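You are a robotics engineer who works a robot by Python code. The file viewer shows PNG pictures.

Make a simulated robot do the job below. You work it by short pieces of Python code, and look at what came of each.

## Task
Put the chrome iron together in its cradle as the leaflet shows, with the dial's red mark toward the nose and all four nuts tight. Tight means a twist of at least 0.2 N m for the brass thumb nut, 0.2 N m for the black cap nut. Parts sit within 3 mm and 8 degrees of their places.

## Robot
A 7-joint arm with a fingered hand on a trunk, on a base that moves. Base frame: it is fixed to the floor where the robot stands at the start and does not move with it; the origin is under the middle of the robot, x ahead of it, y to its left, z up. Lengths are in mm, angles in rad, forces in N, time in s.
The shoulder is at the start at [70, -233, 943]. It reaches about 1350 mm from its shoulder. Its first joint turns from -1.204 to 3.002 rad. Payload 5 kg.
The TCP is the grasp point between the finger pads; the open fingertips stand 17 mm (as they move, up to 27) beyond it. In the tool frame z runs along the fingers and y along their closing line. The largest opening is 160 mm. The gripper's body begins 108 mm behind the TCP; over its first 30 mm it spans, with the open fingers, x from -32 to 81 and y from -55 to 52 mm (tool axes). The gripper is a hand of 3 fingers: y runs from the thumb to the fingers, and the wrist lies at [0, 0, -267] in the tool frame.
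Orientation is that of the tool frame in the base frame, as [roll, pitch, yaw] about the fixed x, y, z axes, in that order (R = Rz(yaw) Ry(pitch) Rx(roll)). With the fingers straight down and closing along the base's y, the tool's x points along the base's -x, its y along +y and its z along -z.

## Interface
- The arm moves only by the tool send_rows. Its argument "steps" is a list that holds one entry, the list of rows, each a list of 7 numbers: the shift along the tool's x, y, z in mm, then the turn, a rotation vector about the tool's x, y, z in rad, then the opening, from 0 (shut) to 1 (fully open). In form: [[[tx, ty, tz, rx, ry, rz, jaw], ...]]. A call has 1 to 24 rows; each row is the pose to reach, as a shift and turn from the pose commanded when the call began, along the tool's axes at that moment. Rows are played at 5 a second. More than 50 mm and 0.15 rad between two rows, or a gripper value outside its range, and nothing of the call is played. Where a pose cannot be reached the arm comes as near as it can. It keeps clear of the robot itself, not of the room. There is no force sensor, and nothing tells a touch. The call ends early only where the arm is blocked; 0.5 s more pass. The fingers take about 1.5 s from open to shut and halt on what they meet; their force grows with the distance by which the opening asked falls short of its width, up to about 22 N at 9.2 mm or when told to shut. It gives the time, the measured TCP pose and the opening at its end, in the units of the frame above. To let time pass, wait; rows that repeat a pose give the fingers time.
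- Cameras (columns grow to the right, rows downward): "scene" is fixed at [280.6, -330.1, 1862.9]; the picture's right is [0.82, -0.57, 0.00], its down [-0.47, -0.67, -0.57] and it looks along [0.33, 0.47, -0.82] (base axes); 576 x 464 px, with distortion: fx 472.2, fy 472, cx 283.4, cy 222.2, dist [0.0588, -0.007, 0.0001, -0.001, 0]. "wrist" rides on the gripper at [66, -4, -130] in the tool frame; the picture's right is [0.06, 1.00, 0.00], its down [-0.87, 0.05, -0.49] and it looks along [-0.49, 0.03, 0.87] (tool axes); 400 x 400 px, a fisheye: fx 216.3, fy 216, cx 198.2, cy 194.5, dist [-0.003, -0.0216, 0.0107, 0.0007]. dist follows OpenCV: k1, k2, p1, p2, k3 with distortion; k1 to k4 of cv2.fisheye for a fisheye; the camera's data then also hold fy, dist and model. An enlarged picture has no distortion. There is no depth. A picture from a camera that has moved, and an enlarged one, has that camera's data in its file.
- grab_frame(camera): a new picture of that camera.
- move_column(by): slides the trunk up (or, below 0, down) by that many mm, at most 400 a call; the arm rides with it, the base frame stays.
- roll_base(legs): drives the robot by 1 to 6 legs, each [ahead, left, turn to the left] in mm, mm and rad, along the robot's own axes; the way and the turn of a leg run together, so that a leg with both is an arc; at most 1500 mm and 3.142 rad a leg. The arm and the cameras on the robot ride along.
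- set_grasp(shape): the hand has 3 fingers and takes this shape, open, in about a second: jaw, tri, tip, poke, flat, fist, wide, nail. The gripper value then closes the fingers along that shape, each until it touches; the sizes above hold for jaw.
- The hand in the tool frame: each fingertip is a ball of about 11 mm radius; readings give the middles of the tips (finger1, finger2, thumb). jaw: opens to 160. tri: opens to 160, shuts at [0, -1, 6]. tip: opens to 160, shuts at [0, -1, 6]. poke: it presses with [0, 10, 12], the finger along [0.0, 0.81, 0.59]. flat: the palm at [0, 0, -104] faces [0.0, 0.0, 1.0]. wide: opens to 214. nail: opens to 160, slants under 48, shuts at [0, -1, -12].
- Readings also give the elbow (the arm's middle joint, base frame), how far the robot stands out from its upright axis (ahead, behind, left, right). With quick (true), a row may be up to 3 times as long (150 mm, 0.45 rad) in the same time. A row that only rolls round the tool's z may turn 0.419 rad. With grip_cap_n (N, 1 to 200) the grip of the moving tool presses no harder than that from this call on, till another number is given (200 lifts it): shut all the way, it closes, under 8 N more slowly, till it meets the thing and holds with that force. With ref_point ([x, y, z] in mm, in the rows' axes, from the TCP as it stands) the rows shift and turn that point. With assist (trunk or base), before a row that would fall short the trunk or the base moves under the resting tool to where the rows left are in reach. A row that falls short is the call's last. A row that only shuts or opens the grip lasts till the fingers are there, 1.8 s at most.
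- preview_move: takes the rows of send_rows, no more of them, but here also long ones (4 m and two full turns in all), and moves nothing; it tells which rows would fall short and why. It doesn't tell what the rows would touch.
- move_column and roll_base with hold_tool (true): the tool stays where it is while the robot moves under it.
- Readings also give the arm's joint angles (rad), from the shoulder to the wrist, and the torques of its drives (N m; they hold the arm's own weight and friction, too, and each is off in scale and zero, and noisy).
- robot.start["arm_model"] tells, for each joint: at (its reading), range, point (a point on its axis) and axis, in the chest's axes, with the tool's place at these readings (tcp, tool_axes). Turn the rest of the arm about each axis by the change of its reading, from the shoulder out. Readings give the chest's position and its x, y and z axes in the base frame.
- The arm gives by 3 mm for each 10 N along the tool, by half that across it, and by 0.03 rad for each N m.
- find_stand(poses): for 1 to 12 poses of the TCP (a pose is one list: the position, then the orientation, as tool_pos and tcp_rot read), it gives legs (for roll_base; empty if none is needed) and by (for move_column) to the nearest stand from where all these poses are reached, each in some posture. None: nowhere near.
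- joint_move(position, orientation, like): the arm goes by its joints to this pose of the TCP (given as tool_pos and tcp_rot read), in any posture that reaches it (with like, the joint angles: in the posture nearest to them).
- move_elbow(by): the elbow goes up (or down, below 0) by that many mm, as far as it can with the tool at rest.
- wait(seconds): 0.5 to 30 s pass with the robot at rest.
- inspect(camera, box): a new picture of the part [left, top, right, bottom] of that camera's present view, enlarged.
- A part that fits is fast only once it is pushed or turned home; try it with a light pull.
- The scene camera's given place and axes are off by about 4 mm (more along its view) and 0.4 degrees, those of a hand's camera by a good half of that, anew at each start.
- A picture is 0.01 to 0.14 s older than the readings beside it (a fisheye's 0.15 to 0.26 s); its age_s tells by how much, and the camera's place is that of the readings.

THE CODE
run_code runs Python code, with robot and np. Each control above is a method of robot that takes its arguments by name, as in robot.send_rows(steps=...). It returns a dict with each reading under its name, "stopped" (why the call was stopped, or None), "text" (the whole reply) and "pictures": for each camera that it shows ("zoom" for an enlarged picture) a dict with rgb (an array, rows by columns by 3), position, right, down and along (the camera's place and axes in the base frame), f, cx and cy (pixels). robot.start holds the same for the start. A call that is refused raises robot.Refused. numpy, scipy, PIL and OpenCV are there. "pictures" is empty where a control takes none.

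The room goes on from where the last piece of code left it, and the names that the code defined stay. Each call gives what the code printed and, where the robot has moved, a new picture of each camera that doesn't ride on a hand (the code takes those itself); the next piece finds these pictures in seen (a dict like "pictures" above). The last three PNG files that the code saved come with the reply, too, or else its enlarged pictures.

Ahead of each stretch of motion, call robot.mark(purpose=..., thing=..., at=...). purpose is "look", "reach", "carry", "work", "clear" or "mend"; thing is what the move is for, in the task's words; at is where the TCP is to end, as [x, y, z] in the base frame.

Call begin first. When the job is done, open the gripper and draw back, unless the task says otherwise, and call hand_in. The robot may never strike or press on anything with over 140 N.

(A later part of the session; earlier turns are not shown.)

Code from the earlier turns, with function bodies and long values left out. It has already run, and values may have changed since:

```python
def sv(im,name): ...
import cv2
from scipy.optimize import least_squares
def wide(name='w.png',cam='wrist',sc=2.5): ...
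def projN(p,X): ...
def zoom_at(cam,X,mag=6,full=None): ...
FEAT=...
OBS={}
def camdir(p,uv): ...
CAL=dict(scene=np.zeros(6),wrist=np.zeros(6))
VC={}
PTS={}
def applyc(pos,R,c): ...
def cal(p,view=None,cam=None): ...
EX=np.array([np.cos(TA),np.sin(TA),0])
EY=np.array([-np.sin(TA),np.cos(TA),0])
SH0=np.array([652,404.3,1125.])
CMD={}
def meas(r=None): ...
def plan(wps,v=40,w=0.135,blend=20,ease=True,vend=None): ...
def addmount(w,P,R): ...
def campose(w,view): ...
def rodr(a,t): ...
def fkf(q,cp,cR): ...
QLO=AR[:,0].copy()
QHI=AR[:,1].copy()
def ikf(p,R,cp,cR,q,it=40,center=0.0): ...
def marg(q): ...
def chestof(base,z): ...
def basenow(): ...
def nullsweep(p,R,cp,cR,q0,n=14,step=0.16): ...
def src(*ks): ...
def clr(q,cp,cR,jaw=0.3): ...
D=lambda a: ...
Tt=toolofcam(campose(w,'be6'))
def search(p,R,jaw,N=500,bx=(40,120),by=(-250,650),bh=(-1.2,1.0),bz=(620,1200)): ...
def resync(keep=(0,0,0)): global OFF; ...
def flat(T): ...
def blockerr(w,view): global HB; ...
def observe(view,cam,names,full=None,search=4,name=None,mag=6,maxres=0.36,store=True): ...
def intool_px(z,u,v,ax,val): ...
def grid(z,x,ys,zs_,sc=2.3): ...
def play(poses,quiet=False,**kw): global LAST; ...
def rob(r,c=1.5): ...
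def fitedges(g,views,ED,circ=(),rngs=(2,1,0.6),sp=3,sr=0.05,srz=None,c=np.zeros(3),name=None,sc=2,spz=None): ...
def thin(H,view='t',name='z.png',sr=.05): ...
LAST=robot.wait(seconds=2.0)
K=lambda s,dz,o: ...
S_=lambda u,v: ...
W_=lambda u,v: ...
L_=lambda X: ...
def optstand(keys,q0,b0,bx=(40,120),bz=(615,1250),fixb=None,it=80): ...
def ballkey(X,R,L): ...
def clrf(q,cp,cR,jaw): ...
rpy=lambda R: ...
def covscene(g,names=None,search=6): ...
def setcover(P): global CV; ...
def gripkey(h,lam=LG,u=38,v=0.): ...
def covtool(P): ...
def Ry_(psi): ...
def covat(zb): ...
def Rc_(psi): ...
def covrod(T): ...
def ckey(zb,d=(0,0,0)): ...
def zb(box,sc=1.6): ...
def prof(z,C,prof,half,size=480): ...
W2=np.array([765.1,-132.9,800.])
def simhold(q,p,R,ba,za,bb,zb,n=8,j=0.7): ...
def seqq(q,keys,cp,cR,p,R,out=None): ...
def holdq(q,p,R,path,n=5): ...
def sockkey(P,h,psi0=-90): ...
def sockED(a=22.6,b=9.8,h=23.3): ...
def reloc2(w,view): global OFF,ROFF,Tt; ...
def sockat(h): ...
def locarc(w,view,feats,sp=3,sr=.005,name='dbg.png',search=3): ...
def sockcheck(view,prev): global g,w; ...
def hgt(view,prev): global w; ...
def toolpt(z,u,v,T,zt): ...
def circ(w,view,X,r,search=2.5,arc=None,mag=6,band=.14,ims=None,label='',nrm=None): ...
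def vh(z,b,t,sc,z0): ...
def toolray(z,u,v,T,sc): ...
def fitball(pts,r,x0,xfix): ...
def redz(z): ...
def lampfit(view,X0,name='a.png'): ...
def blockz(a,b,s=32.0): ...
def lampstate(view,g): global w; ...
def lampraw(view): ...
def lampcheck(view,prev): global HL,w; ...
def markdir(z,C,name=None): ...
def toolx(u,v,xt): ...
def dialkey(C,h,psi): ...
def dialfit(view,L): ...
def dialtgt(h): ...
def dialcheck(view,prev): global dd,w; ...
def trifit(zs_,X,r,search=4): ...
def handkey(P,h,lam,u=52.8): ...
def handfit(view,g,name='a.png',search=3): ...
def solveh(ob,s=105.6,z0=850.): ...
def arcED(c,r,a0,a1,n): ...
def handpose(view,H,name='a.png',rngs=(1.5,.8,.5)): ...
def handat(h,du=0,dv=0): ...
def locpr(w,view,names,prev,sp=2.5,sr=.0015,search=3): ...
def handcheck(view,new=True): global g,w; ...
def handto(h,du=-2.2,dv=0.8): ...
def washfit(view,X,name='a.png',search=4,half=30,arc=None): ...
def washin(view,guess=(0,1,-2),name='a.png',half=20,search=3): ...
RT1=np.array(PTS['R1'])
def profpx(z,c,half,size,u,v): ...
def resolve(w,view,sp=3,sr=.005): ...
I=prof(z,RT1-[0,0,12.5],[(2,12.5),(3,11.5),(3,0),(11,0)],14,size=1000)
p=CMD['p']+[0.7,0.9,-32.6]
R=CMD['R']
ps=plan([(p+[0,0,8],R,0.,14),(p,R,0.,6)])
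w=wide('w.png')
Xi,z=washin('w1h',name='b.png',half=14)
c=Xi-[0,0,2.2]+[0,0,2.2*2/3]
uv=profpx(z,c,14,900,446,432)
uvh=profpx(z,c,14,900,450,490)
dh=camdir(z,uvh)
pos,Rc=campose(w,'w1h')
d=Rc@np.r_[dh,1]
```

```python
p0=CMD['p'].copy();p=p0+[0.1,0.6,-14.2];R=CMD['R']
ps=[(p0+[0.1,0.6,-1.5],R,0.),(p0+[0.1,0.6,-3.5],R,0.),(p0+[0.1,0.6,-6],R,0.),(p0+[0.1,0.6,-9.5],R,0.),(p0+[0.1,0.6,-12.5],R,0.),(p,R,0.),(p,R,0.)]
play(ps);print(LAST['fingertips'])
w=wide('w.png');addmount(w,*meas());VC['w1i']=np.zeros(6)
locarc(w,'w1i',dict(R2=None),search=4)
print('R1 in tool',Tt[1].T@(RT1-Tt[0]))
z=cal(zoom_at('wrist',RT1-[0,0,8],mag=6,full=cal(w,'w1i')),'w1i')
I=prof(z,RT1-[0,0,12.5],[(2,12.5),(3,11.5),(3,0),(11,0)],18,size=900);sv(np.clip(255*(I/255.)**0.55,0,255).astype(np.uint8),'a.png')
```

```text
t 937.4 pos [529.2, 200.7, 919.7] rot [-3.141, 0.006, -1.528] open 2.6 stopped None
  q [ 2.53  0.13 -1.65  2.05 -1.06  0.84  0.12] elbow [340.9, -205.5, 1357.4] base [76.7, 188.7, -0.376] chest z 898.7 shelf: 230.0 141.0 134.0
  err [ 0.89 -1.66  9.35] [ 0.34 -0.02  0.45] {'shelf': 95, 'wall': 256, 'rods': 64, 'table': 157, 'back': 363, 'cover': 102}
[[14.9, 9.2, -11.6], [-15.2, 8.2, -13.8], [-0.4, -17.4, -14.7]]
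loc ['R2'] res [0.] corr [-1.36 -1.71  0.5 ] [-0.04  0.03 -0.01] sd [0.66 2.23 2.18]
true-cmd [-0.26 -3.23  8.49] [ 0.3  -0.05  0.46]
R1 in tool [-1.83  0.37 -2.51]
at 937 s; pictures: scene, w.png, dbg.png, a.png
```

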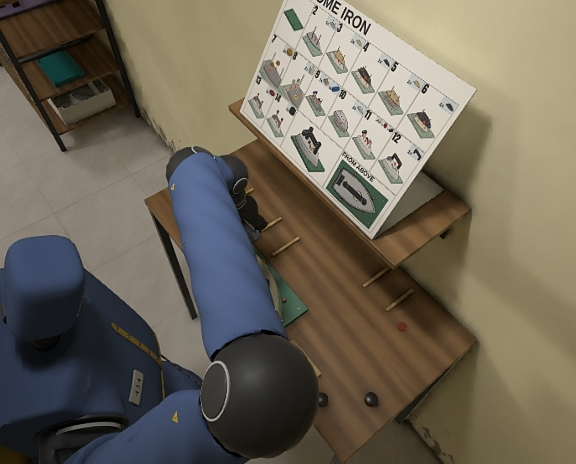

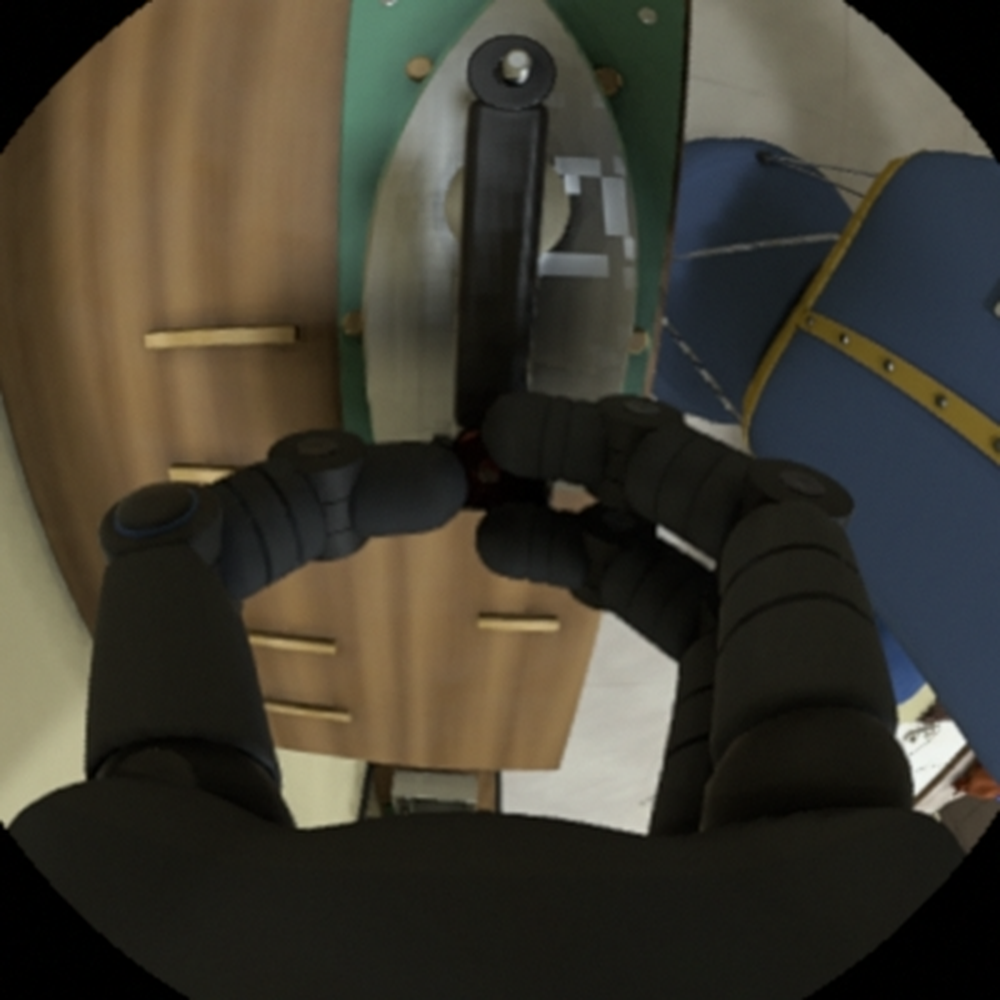

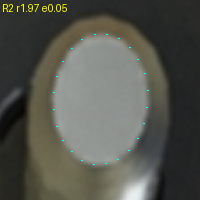

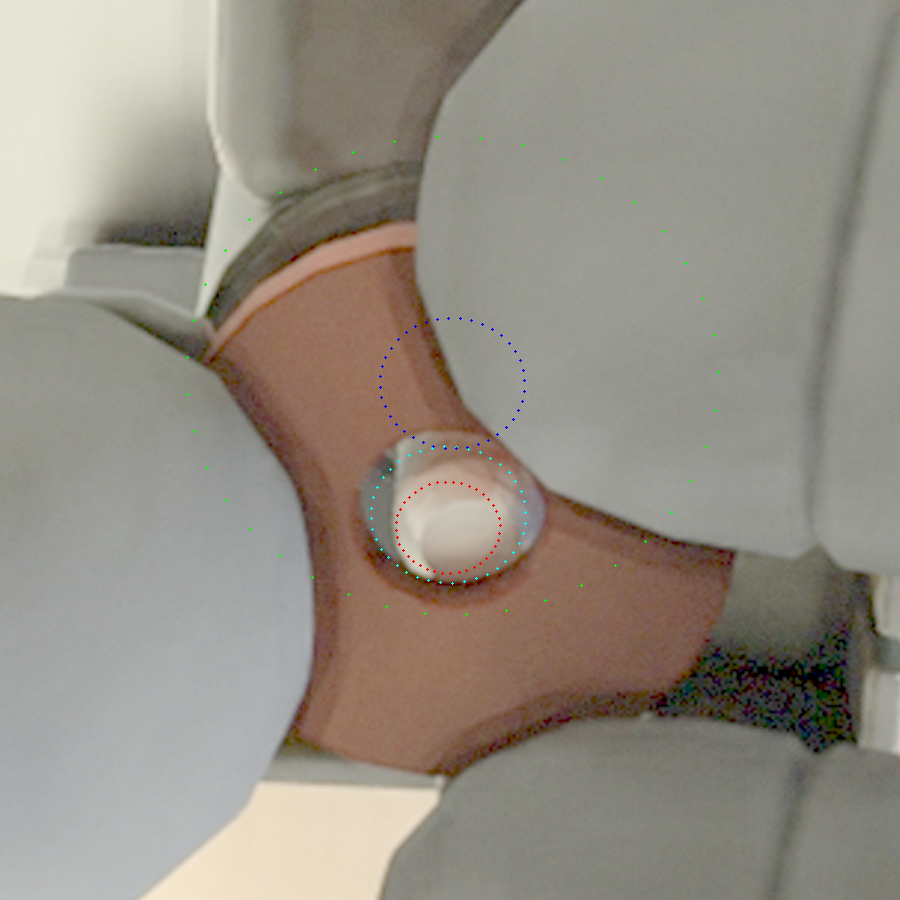

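```python
robot.mark(purpose='mend',thing='red washer',at=[527.6,200.9,910.5])
p0=CMD['p'].copy();R=CMD['R']
ps=[(p0+[0,0.3,5],R,0.),(p0+[-0.3,1.3,8],R,0.),(p0+[-0.5,1.9,8],R,0.),(p0+[-0.5,1.9,7],R,0.),(p0+[-0.5,1.9,5],R,0.),(p0+[-0.5,1.9,5],R,0.)]
play(ps);print(LAST['fingertips'])
w=wide('w.png');addmount(w,*meas());VC['w1j']=np.zeros(6)
locarc(w,'w1j',dict(R2=None),search=4)
print('R1 in tool',Tt[1].T@(RT1-Tt[0]))
z=cal(zoom_at('wrist',RT1-[0,0,8],mag=6,full=cal(w,'w1j')),'w1j')
I=prof(z,RT1-[0,0,12.5],[(2,12.5),(3,11.5),(3,0),(11,0)],18,size=900);sv(np.clip(255*(I/255.)**0.55,0,255).astype(np.uint8),'a.png')
```

```text
t 938.8 pos [530.1, 202.0, 916.8] rot [3.141, 0.001, -1.528] open 0.1 stopped None
  q [ 2.54  0.13 -1.66  2.05 -1.05  0.84  0.13] elbow [341.4, -202.0, 1359.6] base [76.7, 188.7, -0.376] chest z 899.1 shelf: 229.0 140.0 134.0
  err [ 2.29 -2.26  1.45] [0.06 0.04 0.45] {'shelf': 94, 'wall': 255, 'rods': 63, 'table': 156, 'back': 363, 'cover': 100}
[[14.9, 9.2, -11.6], [-14.5, 8.1, -10.9], [0.1, -16.3, -13.8]]
loc ['R2'] res [0.] corr [-0.3  -3.52  1.1 ] [-0.07  0.01 -0.  ] sd [0.66 2.4  2.29]
true-cmd [ 0.47 -4.02  1.31] [0.13 0.16 0.45]
R1 in tool [-0.73  0.65 -4.69]
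at 939 s; pictures: scene, w.png, dbg.png, a.png
```

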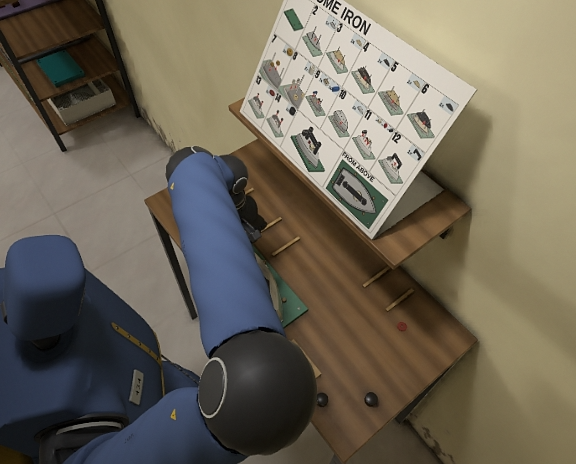

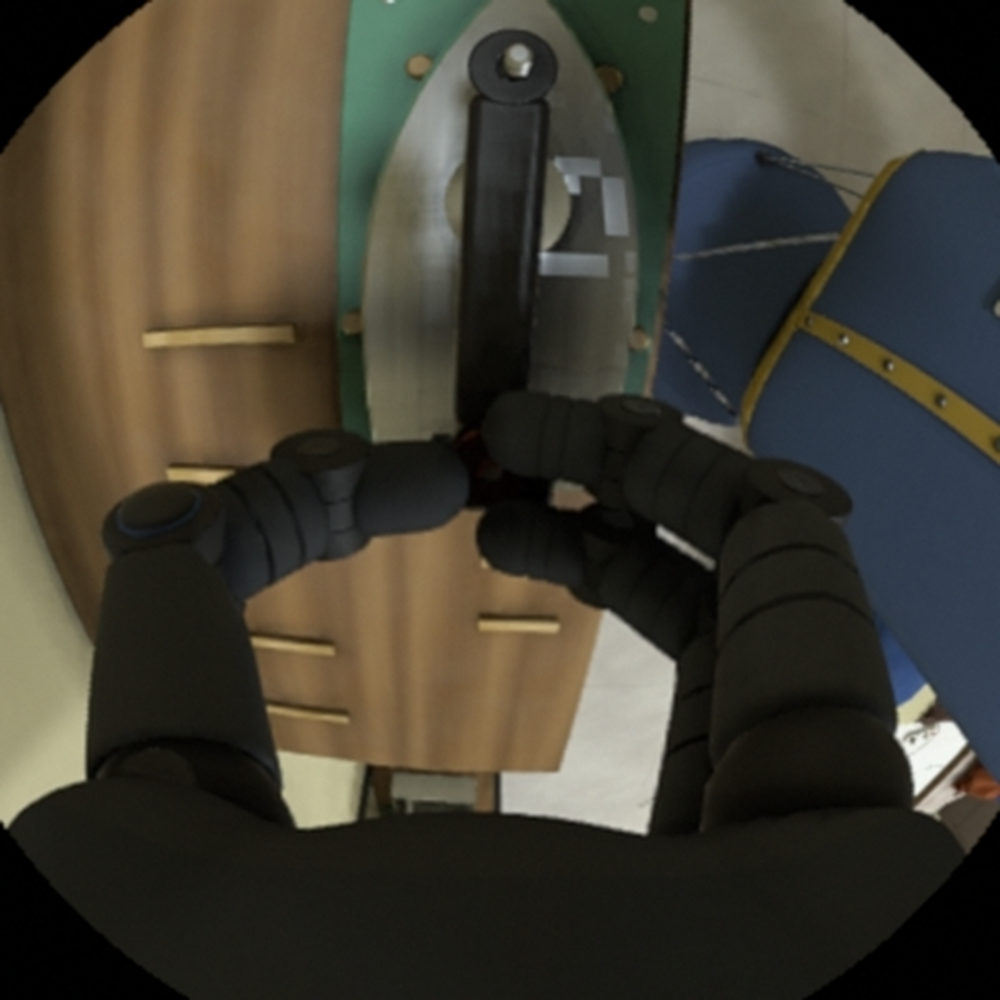

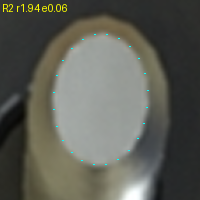

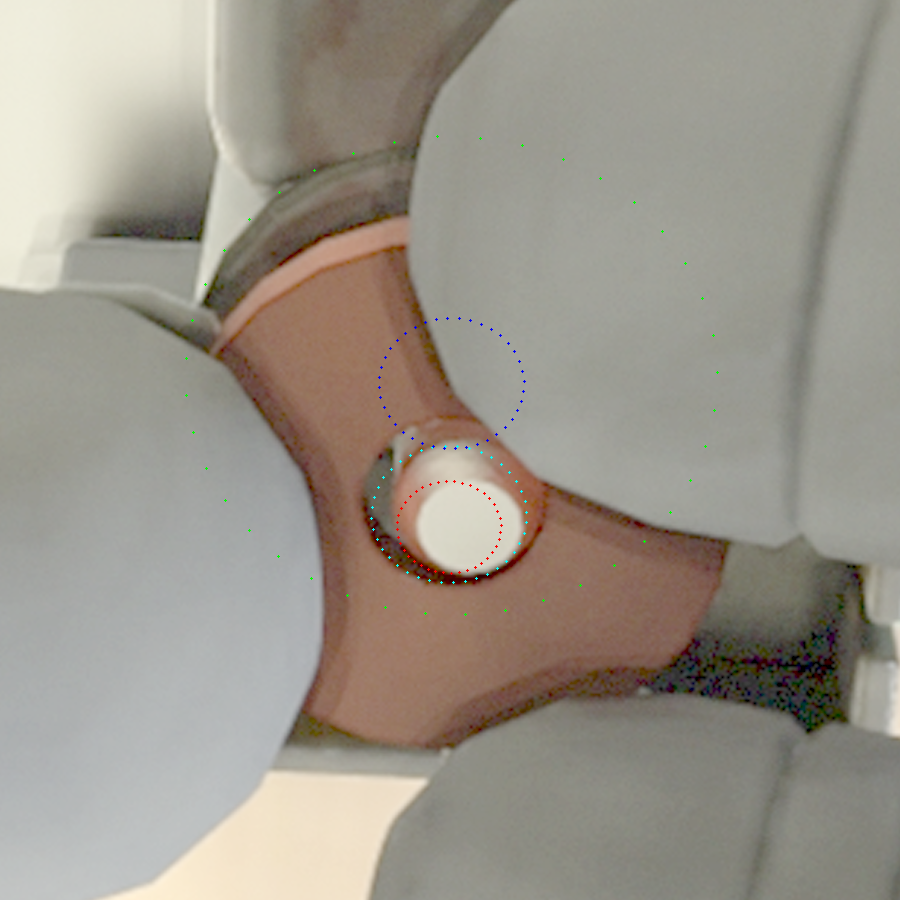

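```python
robot.mark(purpose='carry',thing='red washer',at=[527.6,200.9,910.5])
p0=CMD['p'].copy();R=CMD['R'];s=np.array([-0.6,0.5,0])
ps=[(p0+s+[0,0,-0.5],R,0.),(p0+s+[0,0,-2.5],R,0.),(p0+s+[0,0,-4.7],R,0.),(p0+s+[0,0,-6.2],R,0.),(p0+s+[0,0,-6.2],R,0.)]
play(ps);print(LAST['fingertips'])
w=wide('w.png');addmount(w,*meas());VC['w1k']=np.zeros(6)
locarc(w,'w1k',dict(R2=None),search=4)
print('R1 in tool',Tt[1].T@(RT1-Tt[0]))
z=cal(zoom_at('wrist',RT1-[0,0,8],mag=6,full=cal(w,'w1k')),'w1k')
I=prof(z,RT1-[0,0,12.5],[(2,12.5),(3,11.5),(3,0),(11,0)],18,size=900);sv(np.clip(255*(I/255.)**0.55,0,255).astype(np.uint8),'a.png')
```

```text
t 939.9 pos [528.7, 203.1, 909.2] rot [3.141, 0.001, -1.527] open 0.0 stopped None
  q [ 2.53  0.12 -1.66  2.06 -1.04  0.83  0.14] elbow [345.3, -202.9, 1359.4] base [76.7, 188.7, -0.376] chest z 899.1 shelf: 227.0 139.0 135.0
  err [ 1.49 -1.66  0.05] [0.06 0.04 0.51] {'shelf': 93, 'wall': 256, 'rods': 59, 'table': 150, 'back': 365, 'cover': 94}
[[14.9, 9.2, -11.6], [-14.5, 8.1, -10.9], [0.1, -16.3, -13.8]]
loc ['R2'] res [0.] corr [ 0.45 -1.33  0.44] [-0.03 -0.01  0.  ] sd [0.63 2.29 2.09]
true-cmd [ 0.36 -3.44  0.65] [0.04 0.15 0.45]
R1 in tool [  0.38   0.01 -11.55]
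at 940 s; pictures: scene, w.png, dbg.png, a.png
```

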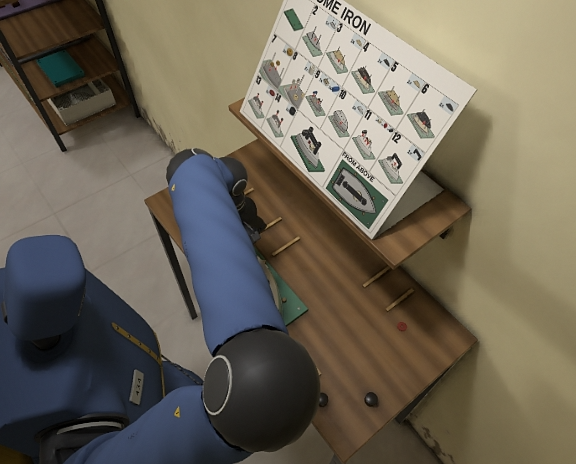

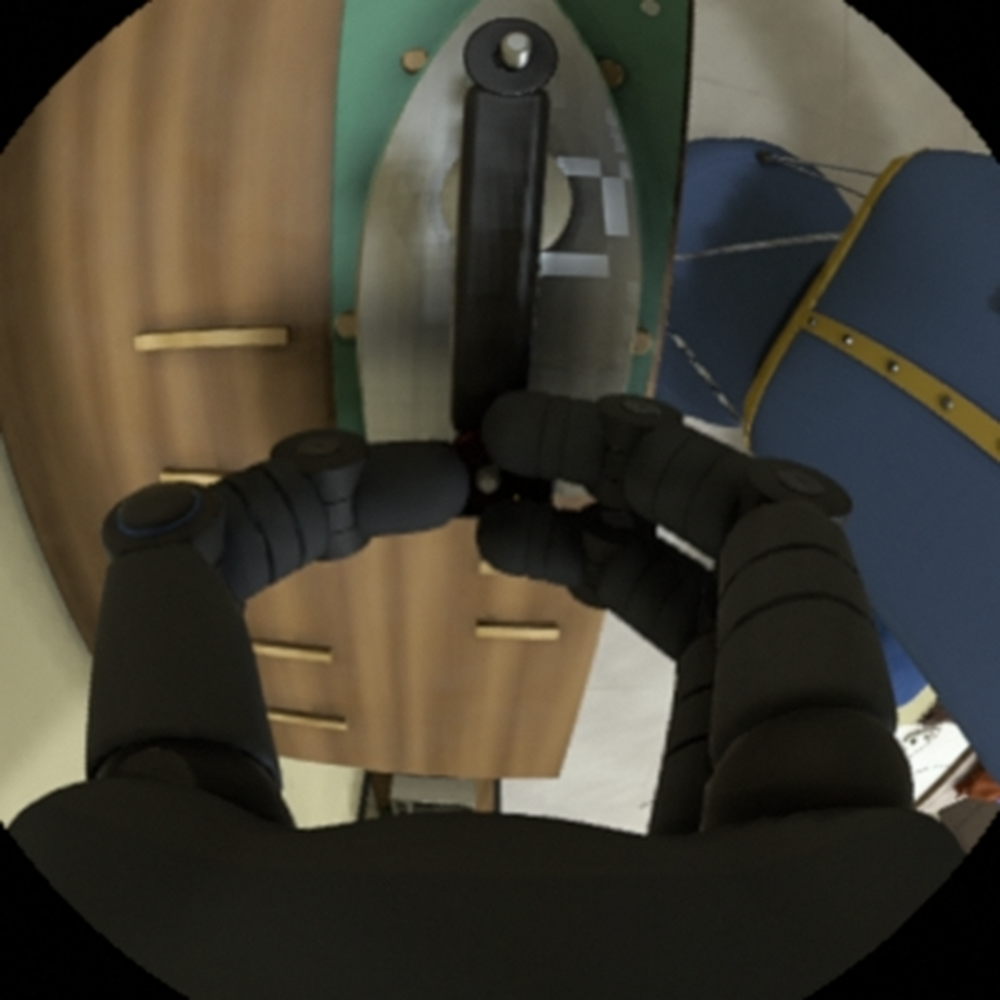

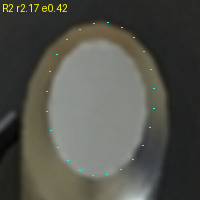

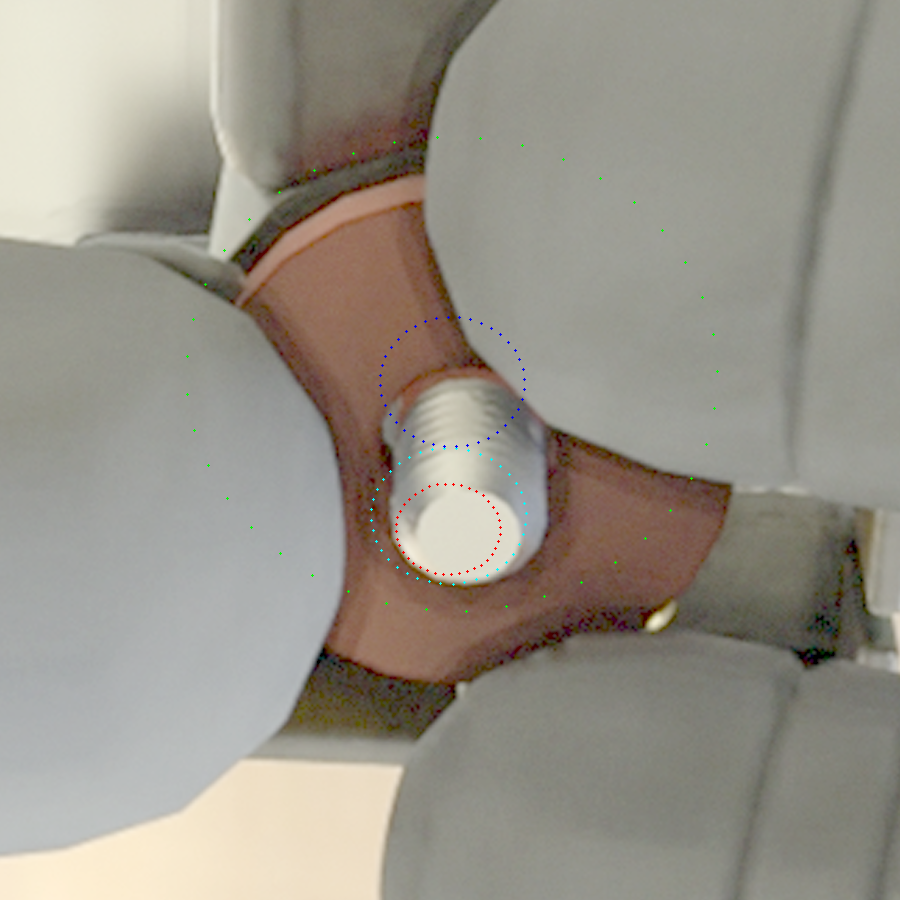

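```python
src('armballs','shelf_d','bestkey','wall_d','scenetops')
print(W2 if 'W2' in globals() else None, {k:v for k,v in FEAT.items() if 'wash' in k})
z=robot.inspect(camera='scene',box=[330,190,500,360])['pictures']['zoom'];sv(cv2.resize(z['rgb'],(1000,1000),interpolation=cv2.INTER_CUBIC),'a.png')
```

```text
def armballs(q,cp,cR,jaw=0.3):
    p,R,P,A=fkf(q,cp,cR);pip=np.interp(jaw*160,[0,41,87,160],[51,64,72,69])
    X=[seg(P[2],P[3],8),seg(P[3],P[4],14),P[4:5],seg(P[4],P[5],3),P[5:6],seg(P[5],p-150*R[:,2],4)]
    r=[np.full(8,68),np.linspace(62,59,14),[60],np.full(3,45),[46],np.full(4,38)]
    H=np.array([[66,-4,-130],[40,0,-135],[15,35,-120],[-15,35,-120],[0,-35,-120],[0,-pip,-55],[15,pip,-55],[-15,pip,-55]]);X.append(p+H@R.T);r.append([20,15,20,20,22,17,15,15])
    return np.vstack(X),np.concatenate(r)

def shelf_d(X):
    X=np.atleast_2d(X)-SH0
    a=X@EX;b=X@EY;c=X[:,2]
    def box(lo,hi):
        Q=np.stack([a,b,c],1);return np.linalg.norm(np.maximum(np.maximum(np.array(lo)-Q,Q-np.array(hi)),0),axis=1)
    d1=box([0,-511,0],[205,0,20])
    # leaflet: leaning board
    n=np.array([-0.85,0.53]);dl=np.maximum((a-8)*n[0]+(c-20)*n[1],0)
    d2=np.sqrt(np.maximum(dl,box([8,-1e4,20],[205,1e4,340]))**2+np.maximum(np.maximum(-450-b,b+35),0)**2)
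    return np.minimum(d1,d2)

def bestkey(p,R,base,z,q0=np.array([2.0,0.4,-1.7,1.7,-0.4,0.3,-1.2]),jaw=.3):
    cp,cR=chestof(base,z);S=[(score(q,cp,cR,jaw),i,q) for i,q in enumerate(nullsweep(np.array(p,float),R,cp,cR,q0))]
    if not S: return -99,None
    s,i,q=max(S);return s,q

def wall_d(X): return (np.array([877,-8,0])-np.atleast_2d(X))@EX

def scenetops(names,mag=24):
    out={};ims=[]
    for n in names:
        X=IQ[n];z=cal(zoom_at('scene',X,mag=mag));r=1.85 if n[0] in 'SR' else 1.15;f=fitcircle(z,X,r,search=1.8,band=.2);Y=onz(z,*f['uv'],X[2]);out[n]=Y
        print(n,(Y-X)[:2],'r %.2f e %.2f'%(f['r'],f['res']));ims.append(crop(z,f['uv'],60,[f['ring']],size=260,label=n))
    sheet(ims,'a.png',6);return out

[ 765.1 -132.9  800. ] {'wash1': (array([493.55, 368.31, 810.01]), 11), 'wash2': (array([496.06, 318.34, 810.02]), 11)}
at 940 s; pictures: a.png
```

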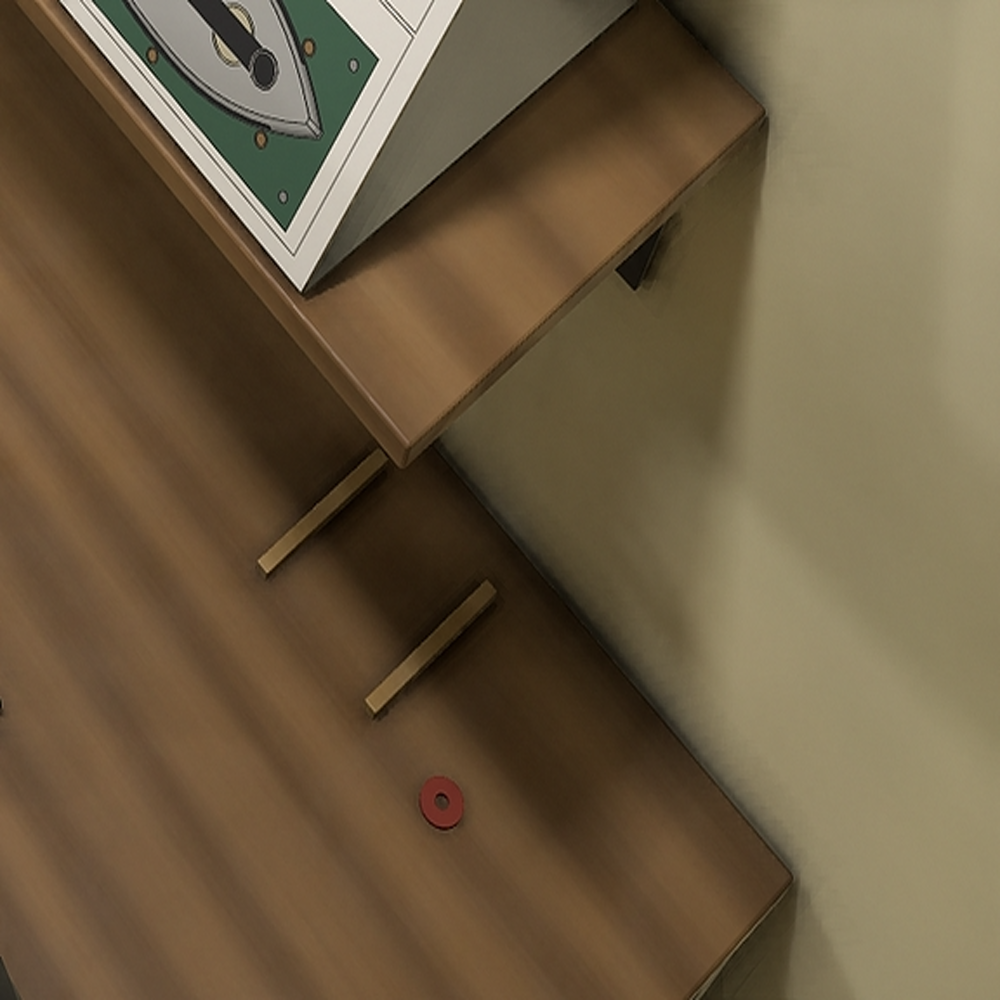

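```python
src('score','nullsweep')
print(SH0,EX,EY)
def leanR(psi,az,ang):
    """hand down with camera side psi, wrist leaning toward azimuth az by ang"""
    a=np.radians(az);return rodr([-np.sin(a),np.cos(a),0],np.radians(ang))@D(psi)
print(leanR(0,-90,10)[:,2])
import time;t0=time.time()
qn=np.array(LAST['joint angles']);bn=basenow();zc=LAST['chest position'][2]
for psi in (-88,-135,180,0,-45):
  for ang in (0,5,10):
    R=leanR(psi,-90,ang);cp,cR=chestof(bn,zc);best=None
    for q in nullsweep(np.array([765,-133,800.]),R,cp,cR,qn):
        c=clr(q,cp,cR,.2);c['m']=int(100*marg(q).min());s=min(c['shelf'],c['wall'],c['m']*3,c['rods'],c['table'])
        if best is None or s>best[0]: best=(s,q,c,fkf(q,cp,cR)[2][3:6].round())
    print(psi,ang,None if best is None else (best[1],best[2],best[3].tolist()))
print(time.time()-t0)
```

```text
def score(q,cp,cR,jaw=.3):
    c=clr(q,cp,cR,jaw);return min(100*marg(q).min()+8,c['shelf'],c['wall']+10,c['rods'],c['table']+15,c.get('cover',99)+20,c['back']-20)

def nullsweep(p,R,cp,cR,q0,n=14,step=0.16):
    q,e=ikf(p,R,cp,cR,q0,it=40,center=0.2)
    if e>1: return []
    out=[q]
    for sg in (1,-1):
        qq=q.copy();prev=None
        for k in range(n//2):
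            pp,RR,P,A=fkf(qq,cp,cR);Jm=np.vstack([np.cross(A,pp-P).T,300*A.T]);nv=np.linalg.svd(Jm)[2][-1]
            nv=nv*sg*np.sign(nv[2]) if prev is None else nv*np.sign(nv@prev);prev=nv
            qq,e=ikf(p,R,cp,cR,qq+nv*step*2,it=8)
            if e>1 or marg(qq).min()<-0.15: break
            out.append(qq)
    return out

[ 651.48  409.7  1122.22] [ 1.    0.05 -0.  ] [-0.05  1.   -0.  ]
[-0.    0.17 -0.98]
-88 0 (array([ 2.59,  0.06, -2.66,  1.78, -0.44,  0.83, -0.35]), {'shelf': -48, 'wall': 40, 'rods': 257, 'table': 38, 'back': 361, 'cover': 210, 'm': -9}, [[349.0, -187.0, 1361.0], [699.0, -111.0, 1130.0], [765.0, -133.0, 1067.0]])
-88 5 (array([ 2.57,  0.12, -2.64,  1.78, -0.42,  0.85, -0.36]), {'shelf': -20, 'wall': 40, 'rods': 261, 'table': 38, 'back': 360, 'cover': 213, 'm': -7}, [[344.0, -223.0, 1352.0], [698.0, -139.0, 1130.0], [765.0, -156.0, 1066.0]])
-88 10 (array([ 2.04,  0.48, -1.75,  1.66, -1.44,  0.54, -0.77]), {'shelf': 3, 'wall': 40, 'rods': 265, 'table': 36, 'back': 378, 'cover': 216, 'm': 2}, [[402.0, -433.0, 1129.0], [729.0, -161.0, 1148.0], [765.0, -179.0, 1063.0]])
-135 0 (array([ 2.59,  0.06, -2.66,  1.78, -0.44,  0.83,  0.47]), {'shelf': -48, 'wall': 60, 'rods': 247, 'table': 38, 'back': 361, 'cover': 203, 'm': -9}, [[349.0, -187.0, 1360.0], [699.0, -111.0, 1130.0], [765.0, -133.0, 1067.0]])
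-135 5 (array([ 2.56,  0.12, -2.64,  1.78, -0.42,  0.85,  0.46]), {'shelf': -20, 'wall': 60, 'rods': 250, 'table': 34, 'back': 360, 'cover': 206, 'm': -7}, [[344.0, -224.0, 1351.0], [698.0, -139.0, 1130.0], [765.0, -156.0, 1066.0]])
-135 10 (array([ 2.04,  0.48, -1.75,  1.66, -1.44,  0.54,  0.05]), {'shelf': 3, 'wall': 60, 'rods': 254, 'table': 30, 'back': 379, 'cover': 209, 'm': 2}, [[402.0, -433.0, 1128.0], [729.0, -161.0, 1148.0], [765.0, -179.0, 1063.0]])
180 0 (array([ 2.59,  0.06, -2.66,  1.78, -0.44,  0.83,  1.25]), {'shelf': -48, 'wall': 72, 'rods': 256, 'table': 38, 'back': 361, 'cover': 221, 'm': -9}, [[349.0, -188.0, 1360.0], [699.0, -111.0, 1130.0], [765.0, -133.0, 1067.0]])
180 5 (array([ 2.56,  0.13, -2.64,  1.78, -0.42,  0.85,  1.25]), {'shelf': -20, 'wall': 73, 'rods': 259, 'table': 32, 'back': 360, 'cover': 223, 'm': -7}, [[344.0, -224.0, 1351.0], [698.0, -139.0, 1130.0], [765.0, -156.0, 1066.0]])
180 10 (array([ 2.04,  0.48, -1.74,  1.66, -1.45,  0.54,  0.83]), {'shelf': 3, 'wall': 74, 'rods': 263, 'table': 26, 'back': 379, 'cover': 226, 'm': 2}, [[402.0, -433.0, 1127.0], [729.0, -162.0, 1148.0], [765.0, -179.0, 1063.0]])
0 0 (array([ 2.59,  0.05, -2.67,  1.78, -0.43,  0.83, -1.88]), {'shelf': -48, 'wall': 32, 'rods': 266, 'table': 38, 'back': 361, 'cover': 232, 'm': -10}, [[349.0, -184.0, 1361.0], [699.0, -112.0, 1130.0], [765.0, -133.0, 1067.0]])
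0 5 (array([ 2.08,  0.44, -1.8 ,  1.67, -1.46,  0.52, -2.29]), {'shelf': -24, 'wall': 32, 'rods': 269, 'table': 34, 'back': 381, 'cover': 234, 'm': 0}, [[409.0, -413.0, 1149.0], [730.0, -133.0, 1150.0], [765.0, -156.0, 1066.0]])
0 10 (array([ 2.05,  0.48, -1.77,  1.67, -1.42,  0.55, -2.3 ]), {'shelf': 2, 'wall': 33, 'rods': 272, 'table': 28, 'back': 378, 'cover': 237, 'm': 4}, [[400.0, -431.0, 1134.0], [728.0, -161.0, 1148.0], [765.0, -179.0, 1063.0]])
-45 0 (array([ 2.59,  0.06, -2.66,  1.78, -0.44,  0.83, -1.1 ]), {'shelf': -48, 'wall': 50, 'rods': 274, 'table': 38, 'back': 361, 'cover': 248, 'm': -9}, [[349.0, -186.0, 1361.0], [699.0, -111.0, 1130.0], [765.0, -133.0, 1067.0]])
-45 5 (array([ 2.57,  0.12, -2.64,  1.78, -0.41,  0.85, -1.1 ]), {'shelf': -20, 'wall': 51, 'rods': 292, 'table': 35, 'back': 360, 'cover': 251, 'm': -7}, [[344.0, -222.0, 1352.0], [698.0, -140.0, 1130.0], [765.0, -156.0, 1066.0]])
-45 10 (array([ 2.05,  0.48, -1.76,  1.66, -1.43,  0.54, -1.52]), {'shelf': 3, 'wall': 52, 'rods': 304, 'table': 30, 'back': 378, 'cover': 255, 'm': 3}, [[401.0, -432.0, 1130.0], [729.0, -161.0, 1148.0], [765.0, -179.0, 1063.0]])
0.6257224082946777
at 940 s; pictures: none, as the robot has not moved
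```

```python
t0=time.time();res=[]
for by in (188,0,-200,-400):
  for hd in (-0.376,0.3):
    for zc_ in (750,900,1100,1300):
      for ang in (0,):
        R=leanR(-135,-90,ang);cp,cR=chestof([76.7,by,hd],zc_);best=None
        for q in nullsweep(np.array([765,-133,800.]),R,cp,cR,qn,n=20):
            c=clr(q,cp,cR,.2);c['m']=int(100*marg(q).min());s=min(c['shelf'],c['wall'],c['m']*3,c['rods'],c['table'])
            if best is None or s>best[0]: best=(s,q,c,fkf(q,cp,cR)[2][3:6].round())
        if best: print(by,hd,zc_,best[0],best[1],best[2]['shelf'],best[2]['m'],best[3].tolist())
print(time.time()-t0)
```

```text
188 -0.376 750 -48 [ 2.73  0.04 -2.67  1.65 -0.47  1.09  0.41] -48 -10 [[289.0, -152.0, 1253.0], [688.0, -102.0, 1111.0], [765.0, -133.0, 1067.0]]
188 -0.376 900 -48 [ 2.59  0.06 -2.66  1.78 -0.44  0.83  0.47] -48 -9 [[349.0, -188.0, 1361.0], [699.0, -111.0, 1130.0], [765.0, -133.0, 1067.0]]
188 -0.376 1100 -28 [ 1.78  0.43 -1.76  1.73 -1.44  0.18  0.14] -28 2 [[460.0, -430.0, 1206.0], [752.0, -123.0, 1159.0], [765.0, -133.0, 1067.0]]
188 -0.376 1300 -12 [ 1.46  0.42 -1.72  1.63 -1.39 -0.11  0.05] -12 7 [[470.0, -429.0, 1240.0], [773.0, -140.0, 1160.0], [765.0, -133.0, 1067.0]]
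188 0.3 900 -45 [ 2.82  1.09 -2.58  2.07 -1.52  0.49  0.23] -45 -5 [[468.0, -448.0, 1152.0], [727.0, -110.0, 1150.0], [765.0, -133.0, 1067.0]]
188 0.3 1100 -24 [ 2.13  1.32 -2.09  2.13 -1.52  0.13  0.29] -24 -5 [[517.0, -481.0, 1176.0], [755.0, -127.0, 1160.0], [765.0, -133.0, 1067.0]]
188 0.3 1300 -8 [ 0.95  1.3  -1.15  2.01 -1.47 -0.22  0.18] -8 0 [[519.0, -476.0, 1206.0], [782.0, -145.0, 1159.0], [765.0, -133.0, 1067.0]]
0 -0.376 750 -17 [ 2.8  -0.15 -2.59  1.66 -0.12  1.11  0.87] -17 -2 [[292.0, -223.0, 1261.0], [681.0, -140.0, 1108.0], [765.0, -133.0, 1067.0]]
0 -0.376 900 -19 [ 2.68 -0.2  -2.61  1.78 -0.11  0.86  0.89] -19 -4 [[357.0, -220.0, 1375.0], [694.0, -140.0, 1128.0], [765.0, -133.0, 1067.0]]
0 -0.376 1100 -24 [ 2.42 -0.28 -2.65  1.83 -0.15  0.56  0.87] -21 -8 [[468.0, -222.0, 1482.0], [715.0, -137.0, 1147.0], [765.0, -133.0, 1067.0]]
0 -0.376 1300 -13 [ 1.45  0.16 -1.71  1.62 -1.42 -0.13  0.29] -13 4 [[552.0, -495.0, 1227.0], [776.0, -139.0, 1160.0], [765.0, -133.0, 1067.0]]
0 0.3 750 -47 [ 2.88  0.61 -2.59  1.96 -1.2   0.86  0.49] -47 -2 [[446.0, -449.0, 1199.0], [697.0, -112.0, 1128.0], [765.0, -133.0, 1067.0]]
0 0.3 900 -33 [ 2.56  0.84 -2.32  2.1  -1.32  0.55  0.61] -33 14 [[557.0, -513.0, 1218.0], [717.0, -124.0, 1147.0], [765.0, -133.0, 1067.0]]
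0 0.3 1100 -21 [ 2.01  0.98 -2.02  2.15 -1.38  0.17  0.65] -21 8 [[644.0, -537.0, 1233.0], [750.0, -131.0, 1160.0], [765.0, -133.0, 1067.0]]
0 0.3 1300 -13 [ 1.23  1.   -1.44  2.03 -1.51 -0.23  0.53] -13 -4 [[648.0, -540.0, 1192.0], [786.0, -139.0, 1158.0], [765.0, -133.0, 1067.0]]
-200 -0.376 750 -7 [ 2.74 -0.27 -2.29  1.51 -0.32  1.15  0.99] -7 -1 [[333.0, -360.0, 1233.0], [681.0, -151.0, 1105.0], [765.0, -133.0, 1067.0]]
-200 -0.376 900 -12 [ 2.61 -0.31 -2.29  1.63 -0.35  0.91  1.01] -10 -4 [[396.0, -365.0, 1341.0], [693.0, -149.0, 1125.0], [765.0, -133.0, 1067.0]]
-200 -0.376 1100 -22 [ 1.72 -0.15 -1.62  1.54 -1.51  0.15  0.53] -22 -3 [[605.0, -529.0, 1181.0], [751.0, -129.0, 1160.0], [765.0, -133.0, 1067.0]]
-200 -0.376 1300 -15 [ 1.36 -0.16 -1.62  1.42 -1.52 -0.2   0.42] -12 -5 [[600.0, -523.0, 1186.0], [783.0, -140.0, 1159.0], [765.0, -133.0, 1067.0]]
-200 0.3 750 -18 [ 2.81  0.27 -2.57  1.87 -0.77  0.98  0.9 ] -18 0 [[448.0, -466.0, 1257.0], [687.0, -142.0, 1119.0], [765.0, -133.0, 1067.0]]
-200 0.3 900 -13 [ 2.63  0.33 -2.54  2.   -0.73  0.7   1.  ] -13 2 [[536.0, -470.0, 1355.0], [705.0, -146.0, 1139.0], [765.0, -133.0, 1067.0]]
-200 0.3 1100 -15 [ 2.32  0.35 -2.53  2.05 -0.71  0.36  1.03] -15 3 [[655.0, -445.0, 1443.0], [733.0, -141.0, 1155.0], [765.0, -133.0, 1067.0]]
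-200 0.3 1300 -17 [ 1.97  0.35 -2.52  1.95 -0.7   0.09  0.97] -17 4 [[744.0, -416.0, 1479.0], [757.0, -135.0, 1161.0], [765.0, -133.0, 1067.0]]
-400 -0.376 750 -78 [ 2.64 -0.52 -2.02  1.13 -0.85  1.23  0.76] -21 -26 [[392.0, -443.0, 1155.0], [676.0, -131.0, 1098.0], [765.0, -133.0, 1067.0]]
-400 -0.376 900 -75 [ 2.4  -0.51 -1.92  1.25 -0.99  0.91  0.76] -29 -25 [[473.0, -478.0, 1240.0], [691.0, -131.0, 1125.0], [765.0, -133.0, 1067.0]]
-400 -0.376 1100 -84 [ 2.03 -0.54 -1.92  1.29 -1.09  0.54  0.73] -27 -28 [[562.0, -498.0, 1297.0], [717.0, -130.0, 1147.0], [765.0, -133.0, 1067.0]]
-400 0.3 750 0 [ 2.67  0.01 -2.46  1.61 -0.66  1.07  1.11] 0 10 [[473.0, -505.0, 1239.0], [687.0, -159.0, 1112.0], [765.0, -133.0, 1067.0]]
-400 0.3 900 0 [ 2.51  0.04 -2.44  1.74 -0.63  0.81  1.19] 0 13 [[547.0, -497.0, 1340.0], [702.0, -160.0, 1132.0], [765.0, -133.0, 1067.0]]
-400 0.3 1100 -6 [ 2.24  0.03 -2.44  1.79 -0.64  0.51  1.21] -6 12 [[646.0, -463.0, 1429.0], [724.0, -152.0, 1149.0], [765.0, -133.0, 1067.0]]
-400 0.3 1300 -12 [ 2.   -0.09 -2.61  1.7  -0.46  0.31  1.25] -9 -4 [[687.0, -384.0, 1506.0], [739.0, -146.0, 1156.0], [765.0, -133.0, 1067.0]]
1.242347002029419
at 940 s; pictures: none, as the robot has not moved
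```

```python
cp,cR=chestof(bn,zc)
for X in ([700,-190],[680,-190],[660,-180],[650,-160],[630,-150],[610,-140],[690,-215],[720,-215],[660,-200]):
    p=np.r_[X,800.];q,e=ikf(p,D(-88),cp,cR,qn,it=60);c=clr(q,cp,cR,.2)
    best=None
    for q2 in nullsweep(p,D(-88),cp,cR,qn,n=20):
        c2=clr(q2,cp,cR,.2);m=int(100*marg(q2).min());s=min(c2['shelf'],m*3)
        if best is None or s>best[0]: best=(s,q2,c2['shelf'],m)
    print(X,q,c['shelf'],int(100*marg(q).min()),'| best',best[1:])
print(QLO,QHI)
zs=cal(robot.inspect(camera='scene',box=[290,290,490,464])['pictures']['zoom']);print(zs['rgb'].shape)
I=zs['rgb'].copy()
for x in range(480,860,40):
    for y in range(-280,-60,40):
        u=projN(zs,np.array([x,y,799.6]));cv2.circle(I,(int(u[0]),int(u[1])),1,(0,255,255) if (x,y)!=(680,-200) else (255,0,0),-1)
sv(cv2.resize(I,(1200,int(1200*I.shape[0]/I.shape[1])),interpolation=cv2.INTER_CUBIC),'a.png')
```

```text
[700, -190] [ 2.39  0.45 -2.21  1.87 -1.14  0.63 -0.67] 0 32 | best (array([ 2.5 ,  0.37, -2.38,  1.88, -0.94,  0.69, -0.6 ]), 3, 18)
[680, -190] [ 2.4   0.48 -2.19  1.91 -1.15  0.61 -0.65] 11 31 | best (array([ 2.51,  0.4 , -2.38,  1.93, -0.94,  0.68, -0.59]), 15, 18)
[660, -180] [ 2.4   0.5  -2.17  1.97 -1.16  0.6  -0.61] 19 30 | best (array([ 2.53,  0.41, -2.37,  1.98, -0.94,  0.67, -0.55]), 24, 19)
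[650, -160] [ 2.41  0.49 -2.14  2.   -1.15  0.6  -0.56] 20 31 | best (array([ 2.54,  0.4 , -2.35,  2.02, -0.92,  0.66, -0.5 ]), 25, 21)
[630, -150] [ 2.41  0.51 -2.12  2.05 -1.15  0.6  -0.52] 36 31 | best (array([ 2.56,  0.42, -2.33,  2.07, -0.92,  0.65, -0.46]), 39, 23)
[610, -140] [ 2.42  0.52 -2.1   2.1  -1.16  0.59 -0.47] 49 30 | best (array([ 2.45,  0.51, -2.13,  2.1 , -1.12,  0.6 , -0.47]), 49, 34)
[690, -215] [ 2.39  0.49 -2.22  1.87 -1.16  0.62 -0.7 ] 25 30 | best (array([ 2.5 ,  0.41, -2.4 ,  1.89, -0.96,  0.68, -0.64]), 28, 16)
[720, -215] [ 2.38  0.44 -2.24  1.8  -1.15  0.64 -0.73] 18 31 | best (array([ 2.25,  0.51, -2.04,  1.78, -1.35,  0.55, -0.79]), 21, 11)
[660, -200] [ 2.41  0.52 -2.19  1.96 -1.17  0.6  -0.65] 31 29 | best (array([ 2.53,  0.43, -2.39,  1.97, -0.95,  0.66, -0.59]), 35, 18)
[-1.15 -0.26 -2.57  0.03 -1.47 -2.01 -3.  ] [2.97 2.57 2.57 2.51 1.47 2.01 3.  ]
(461, 576, 3)
at 940 s; pictures: a.png
```

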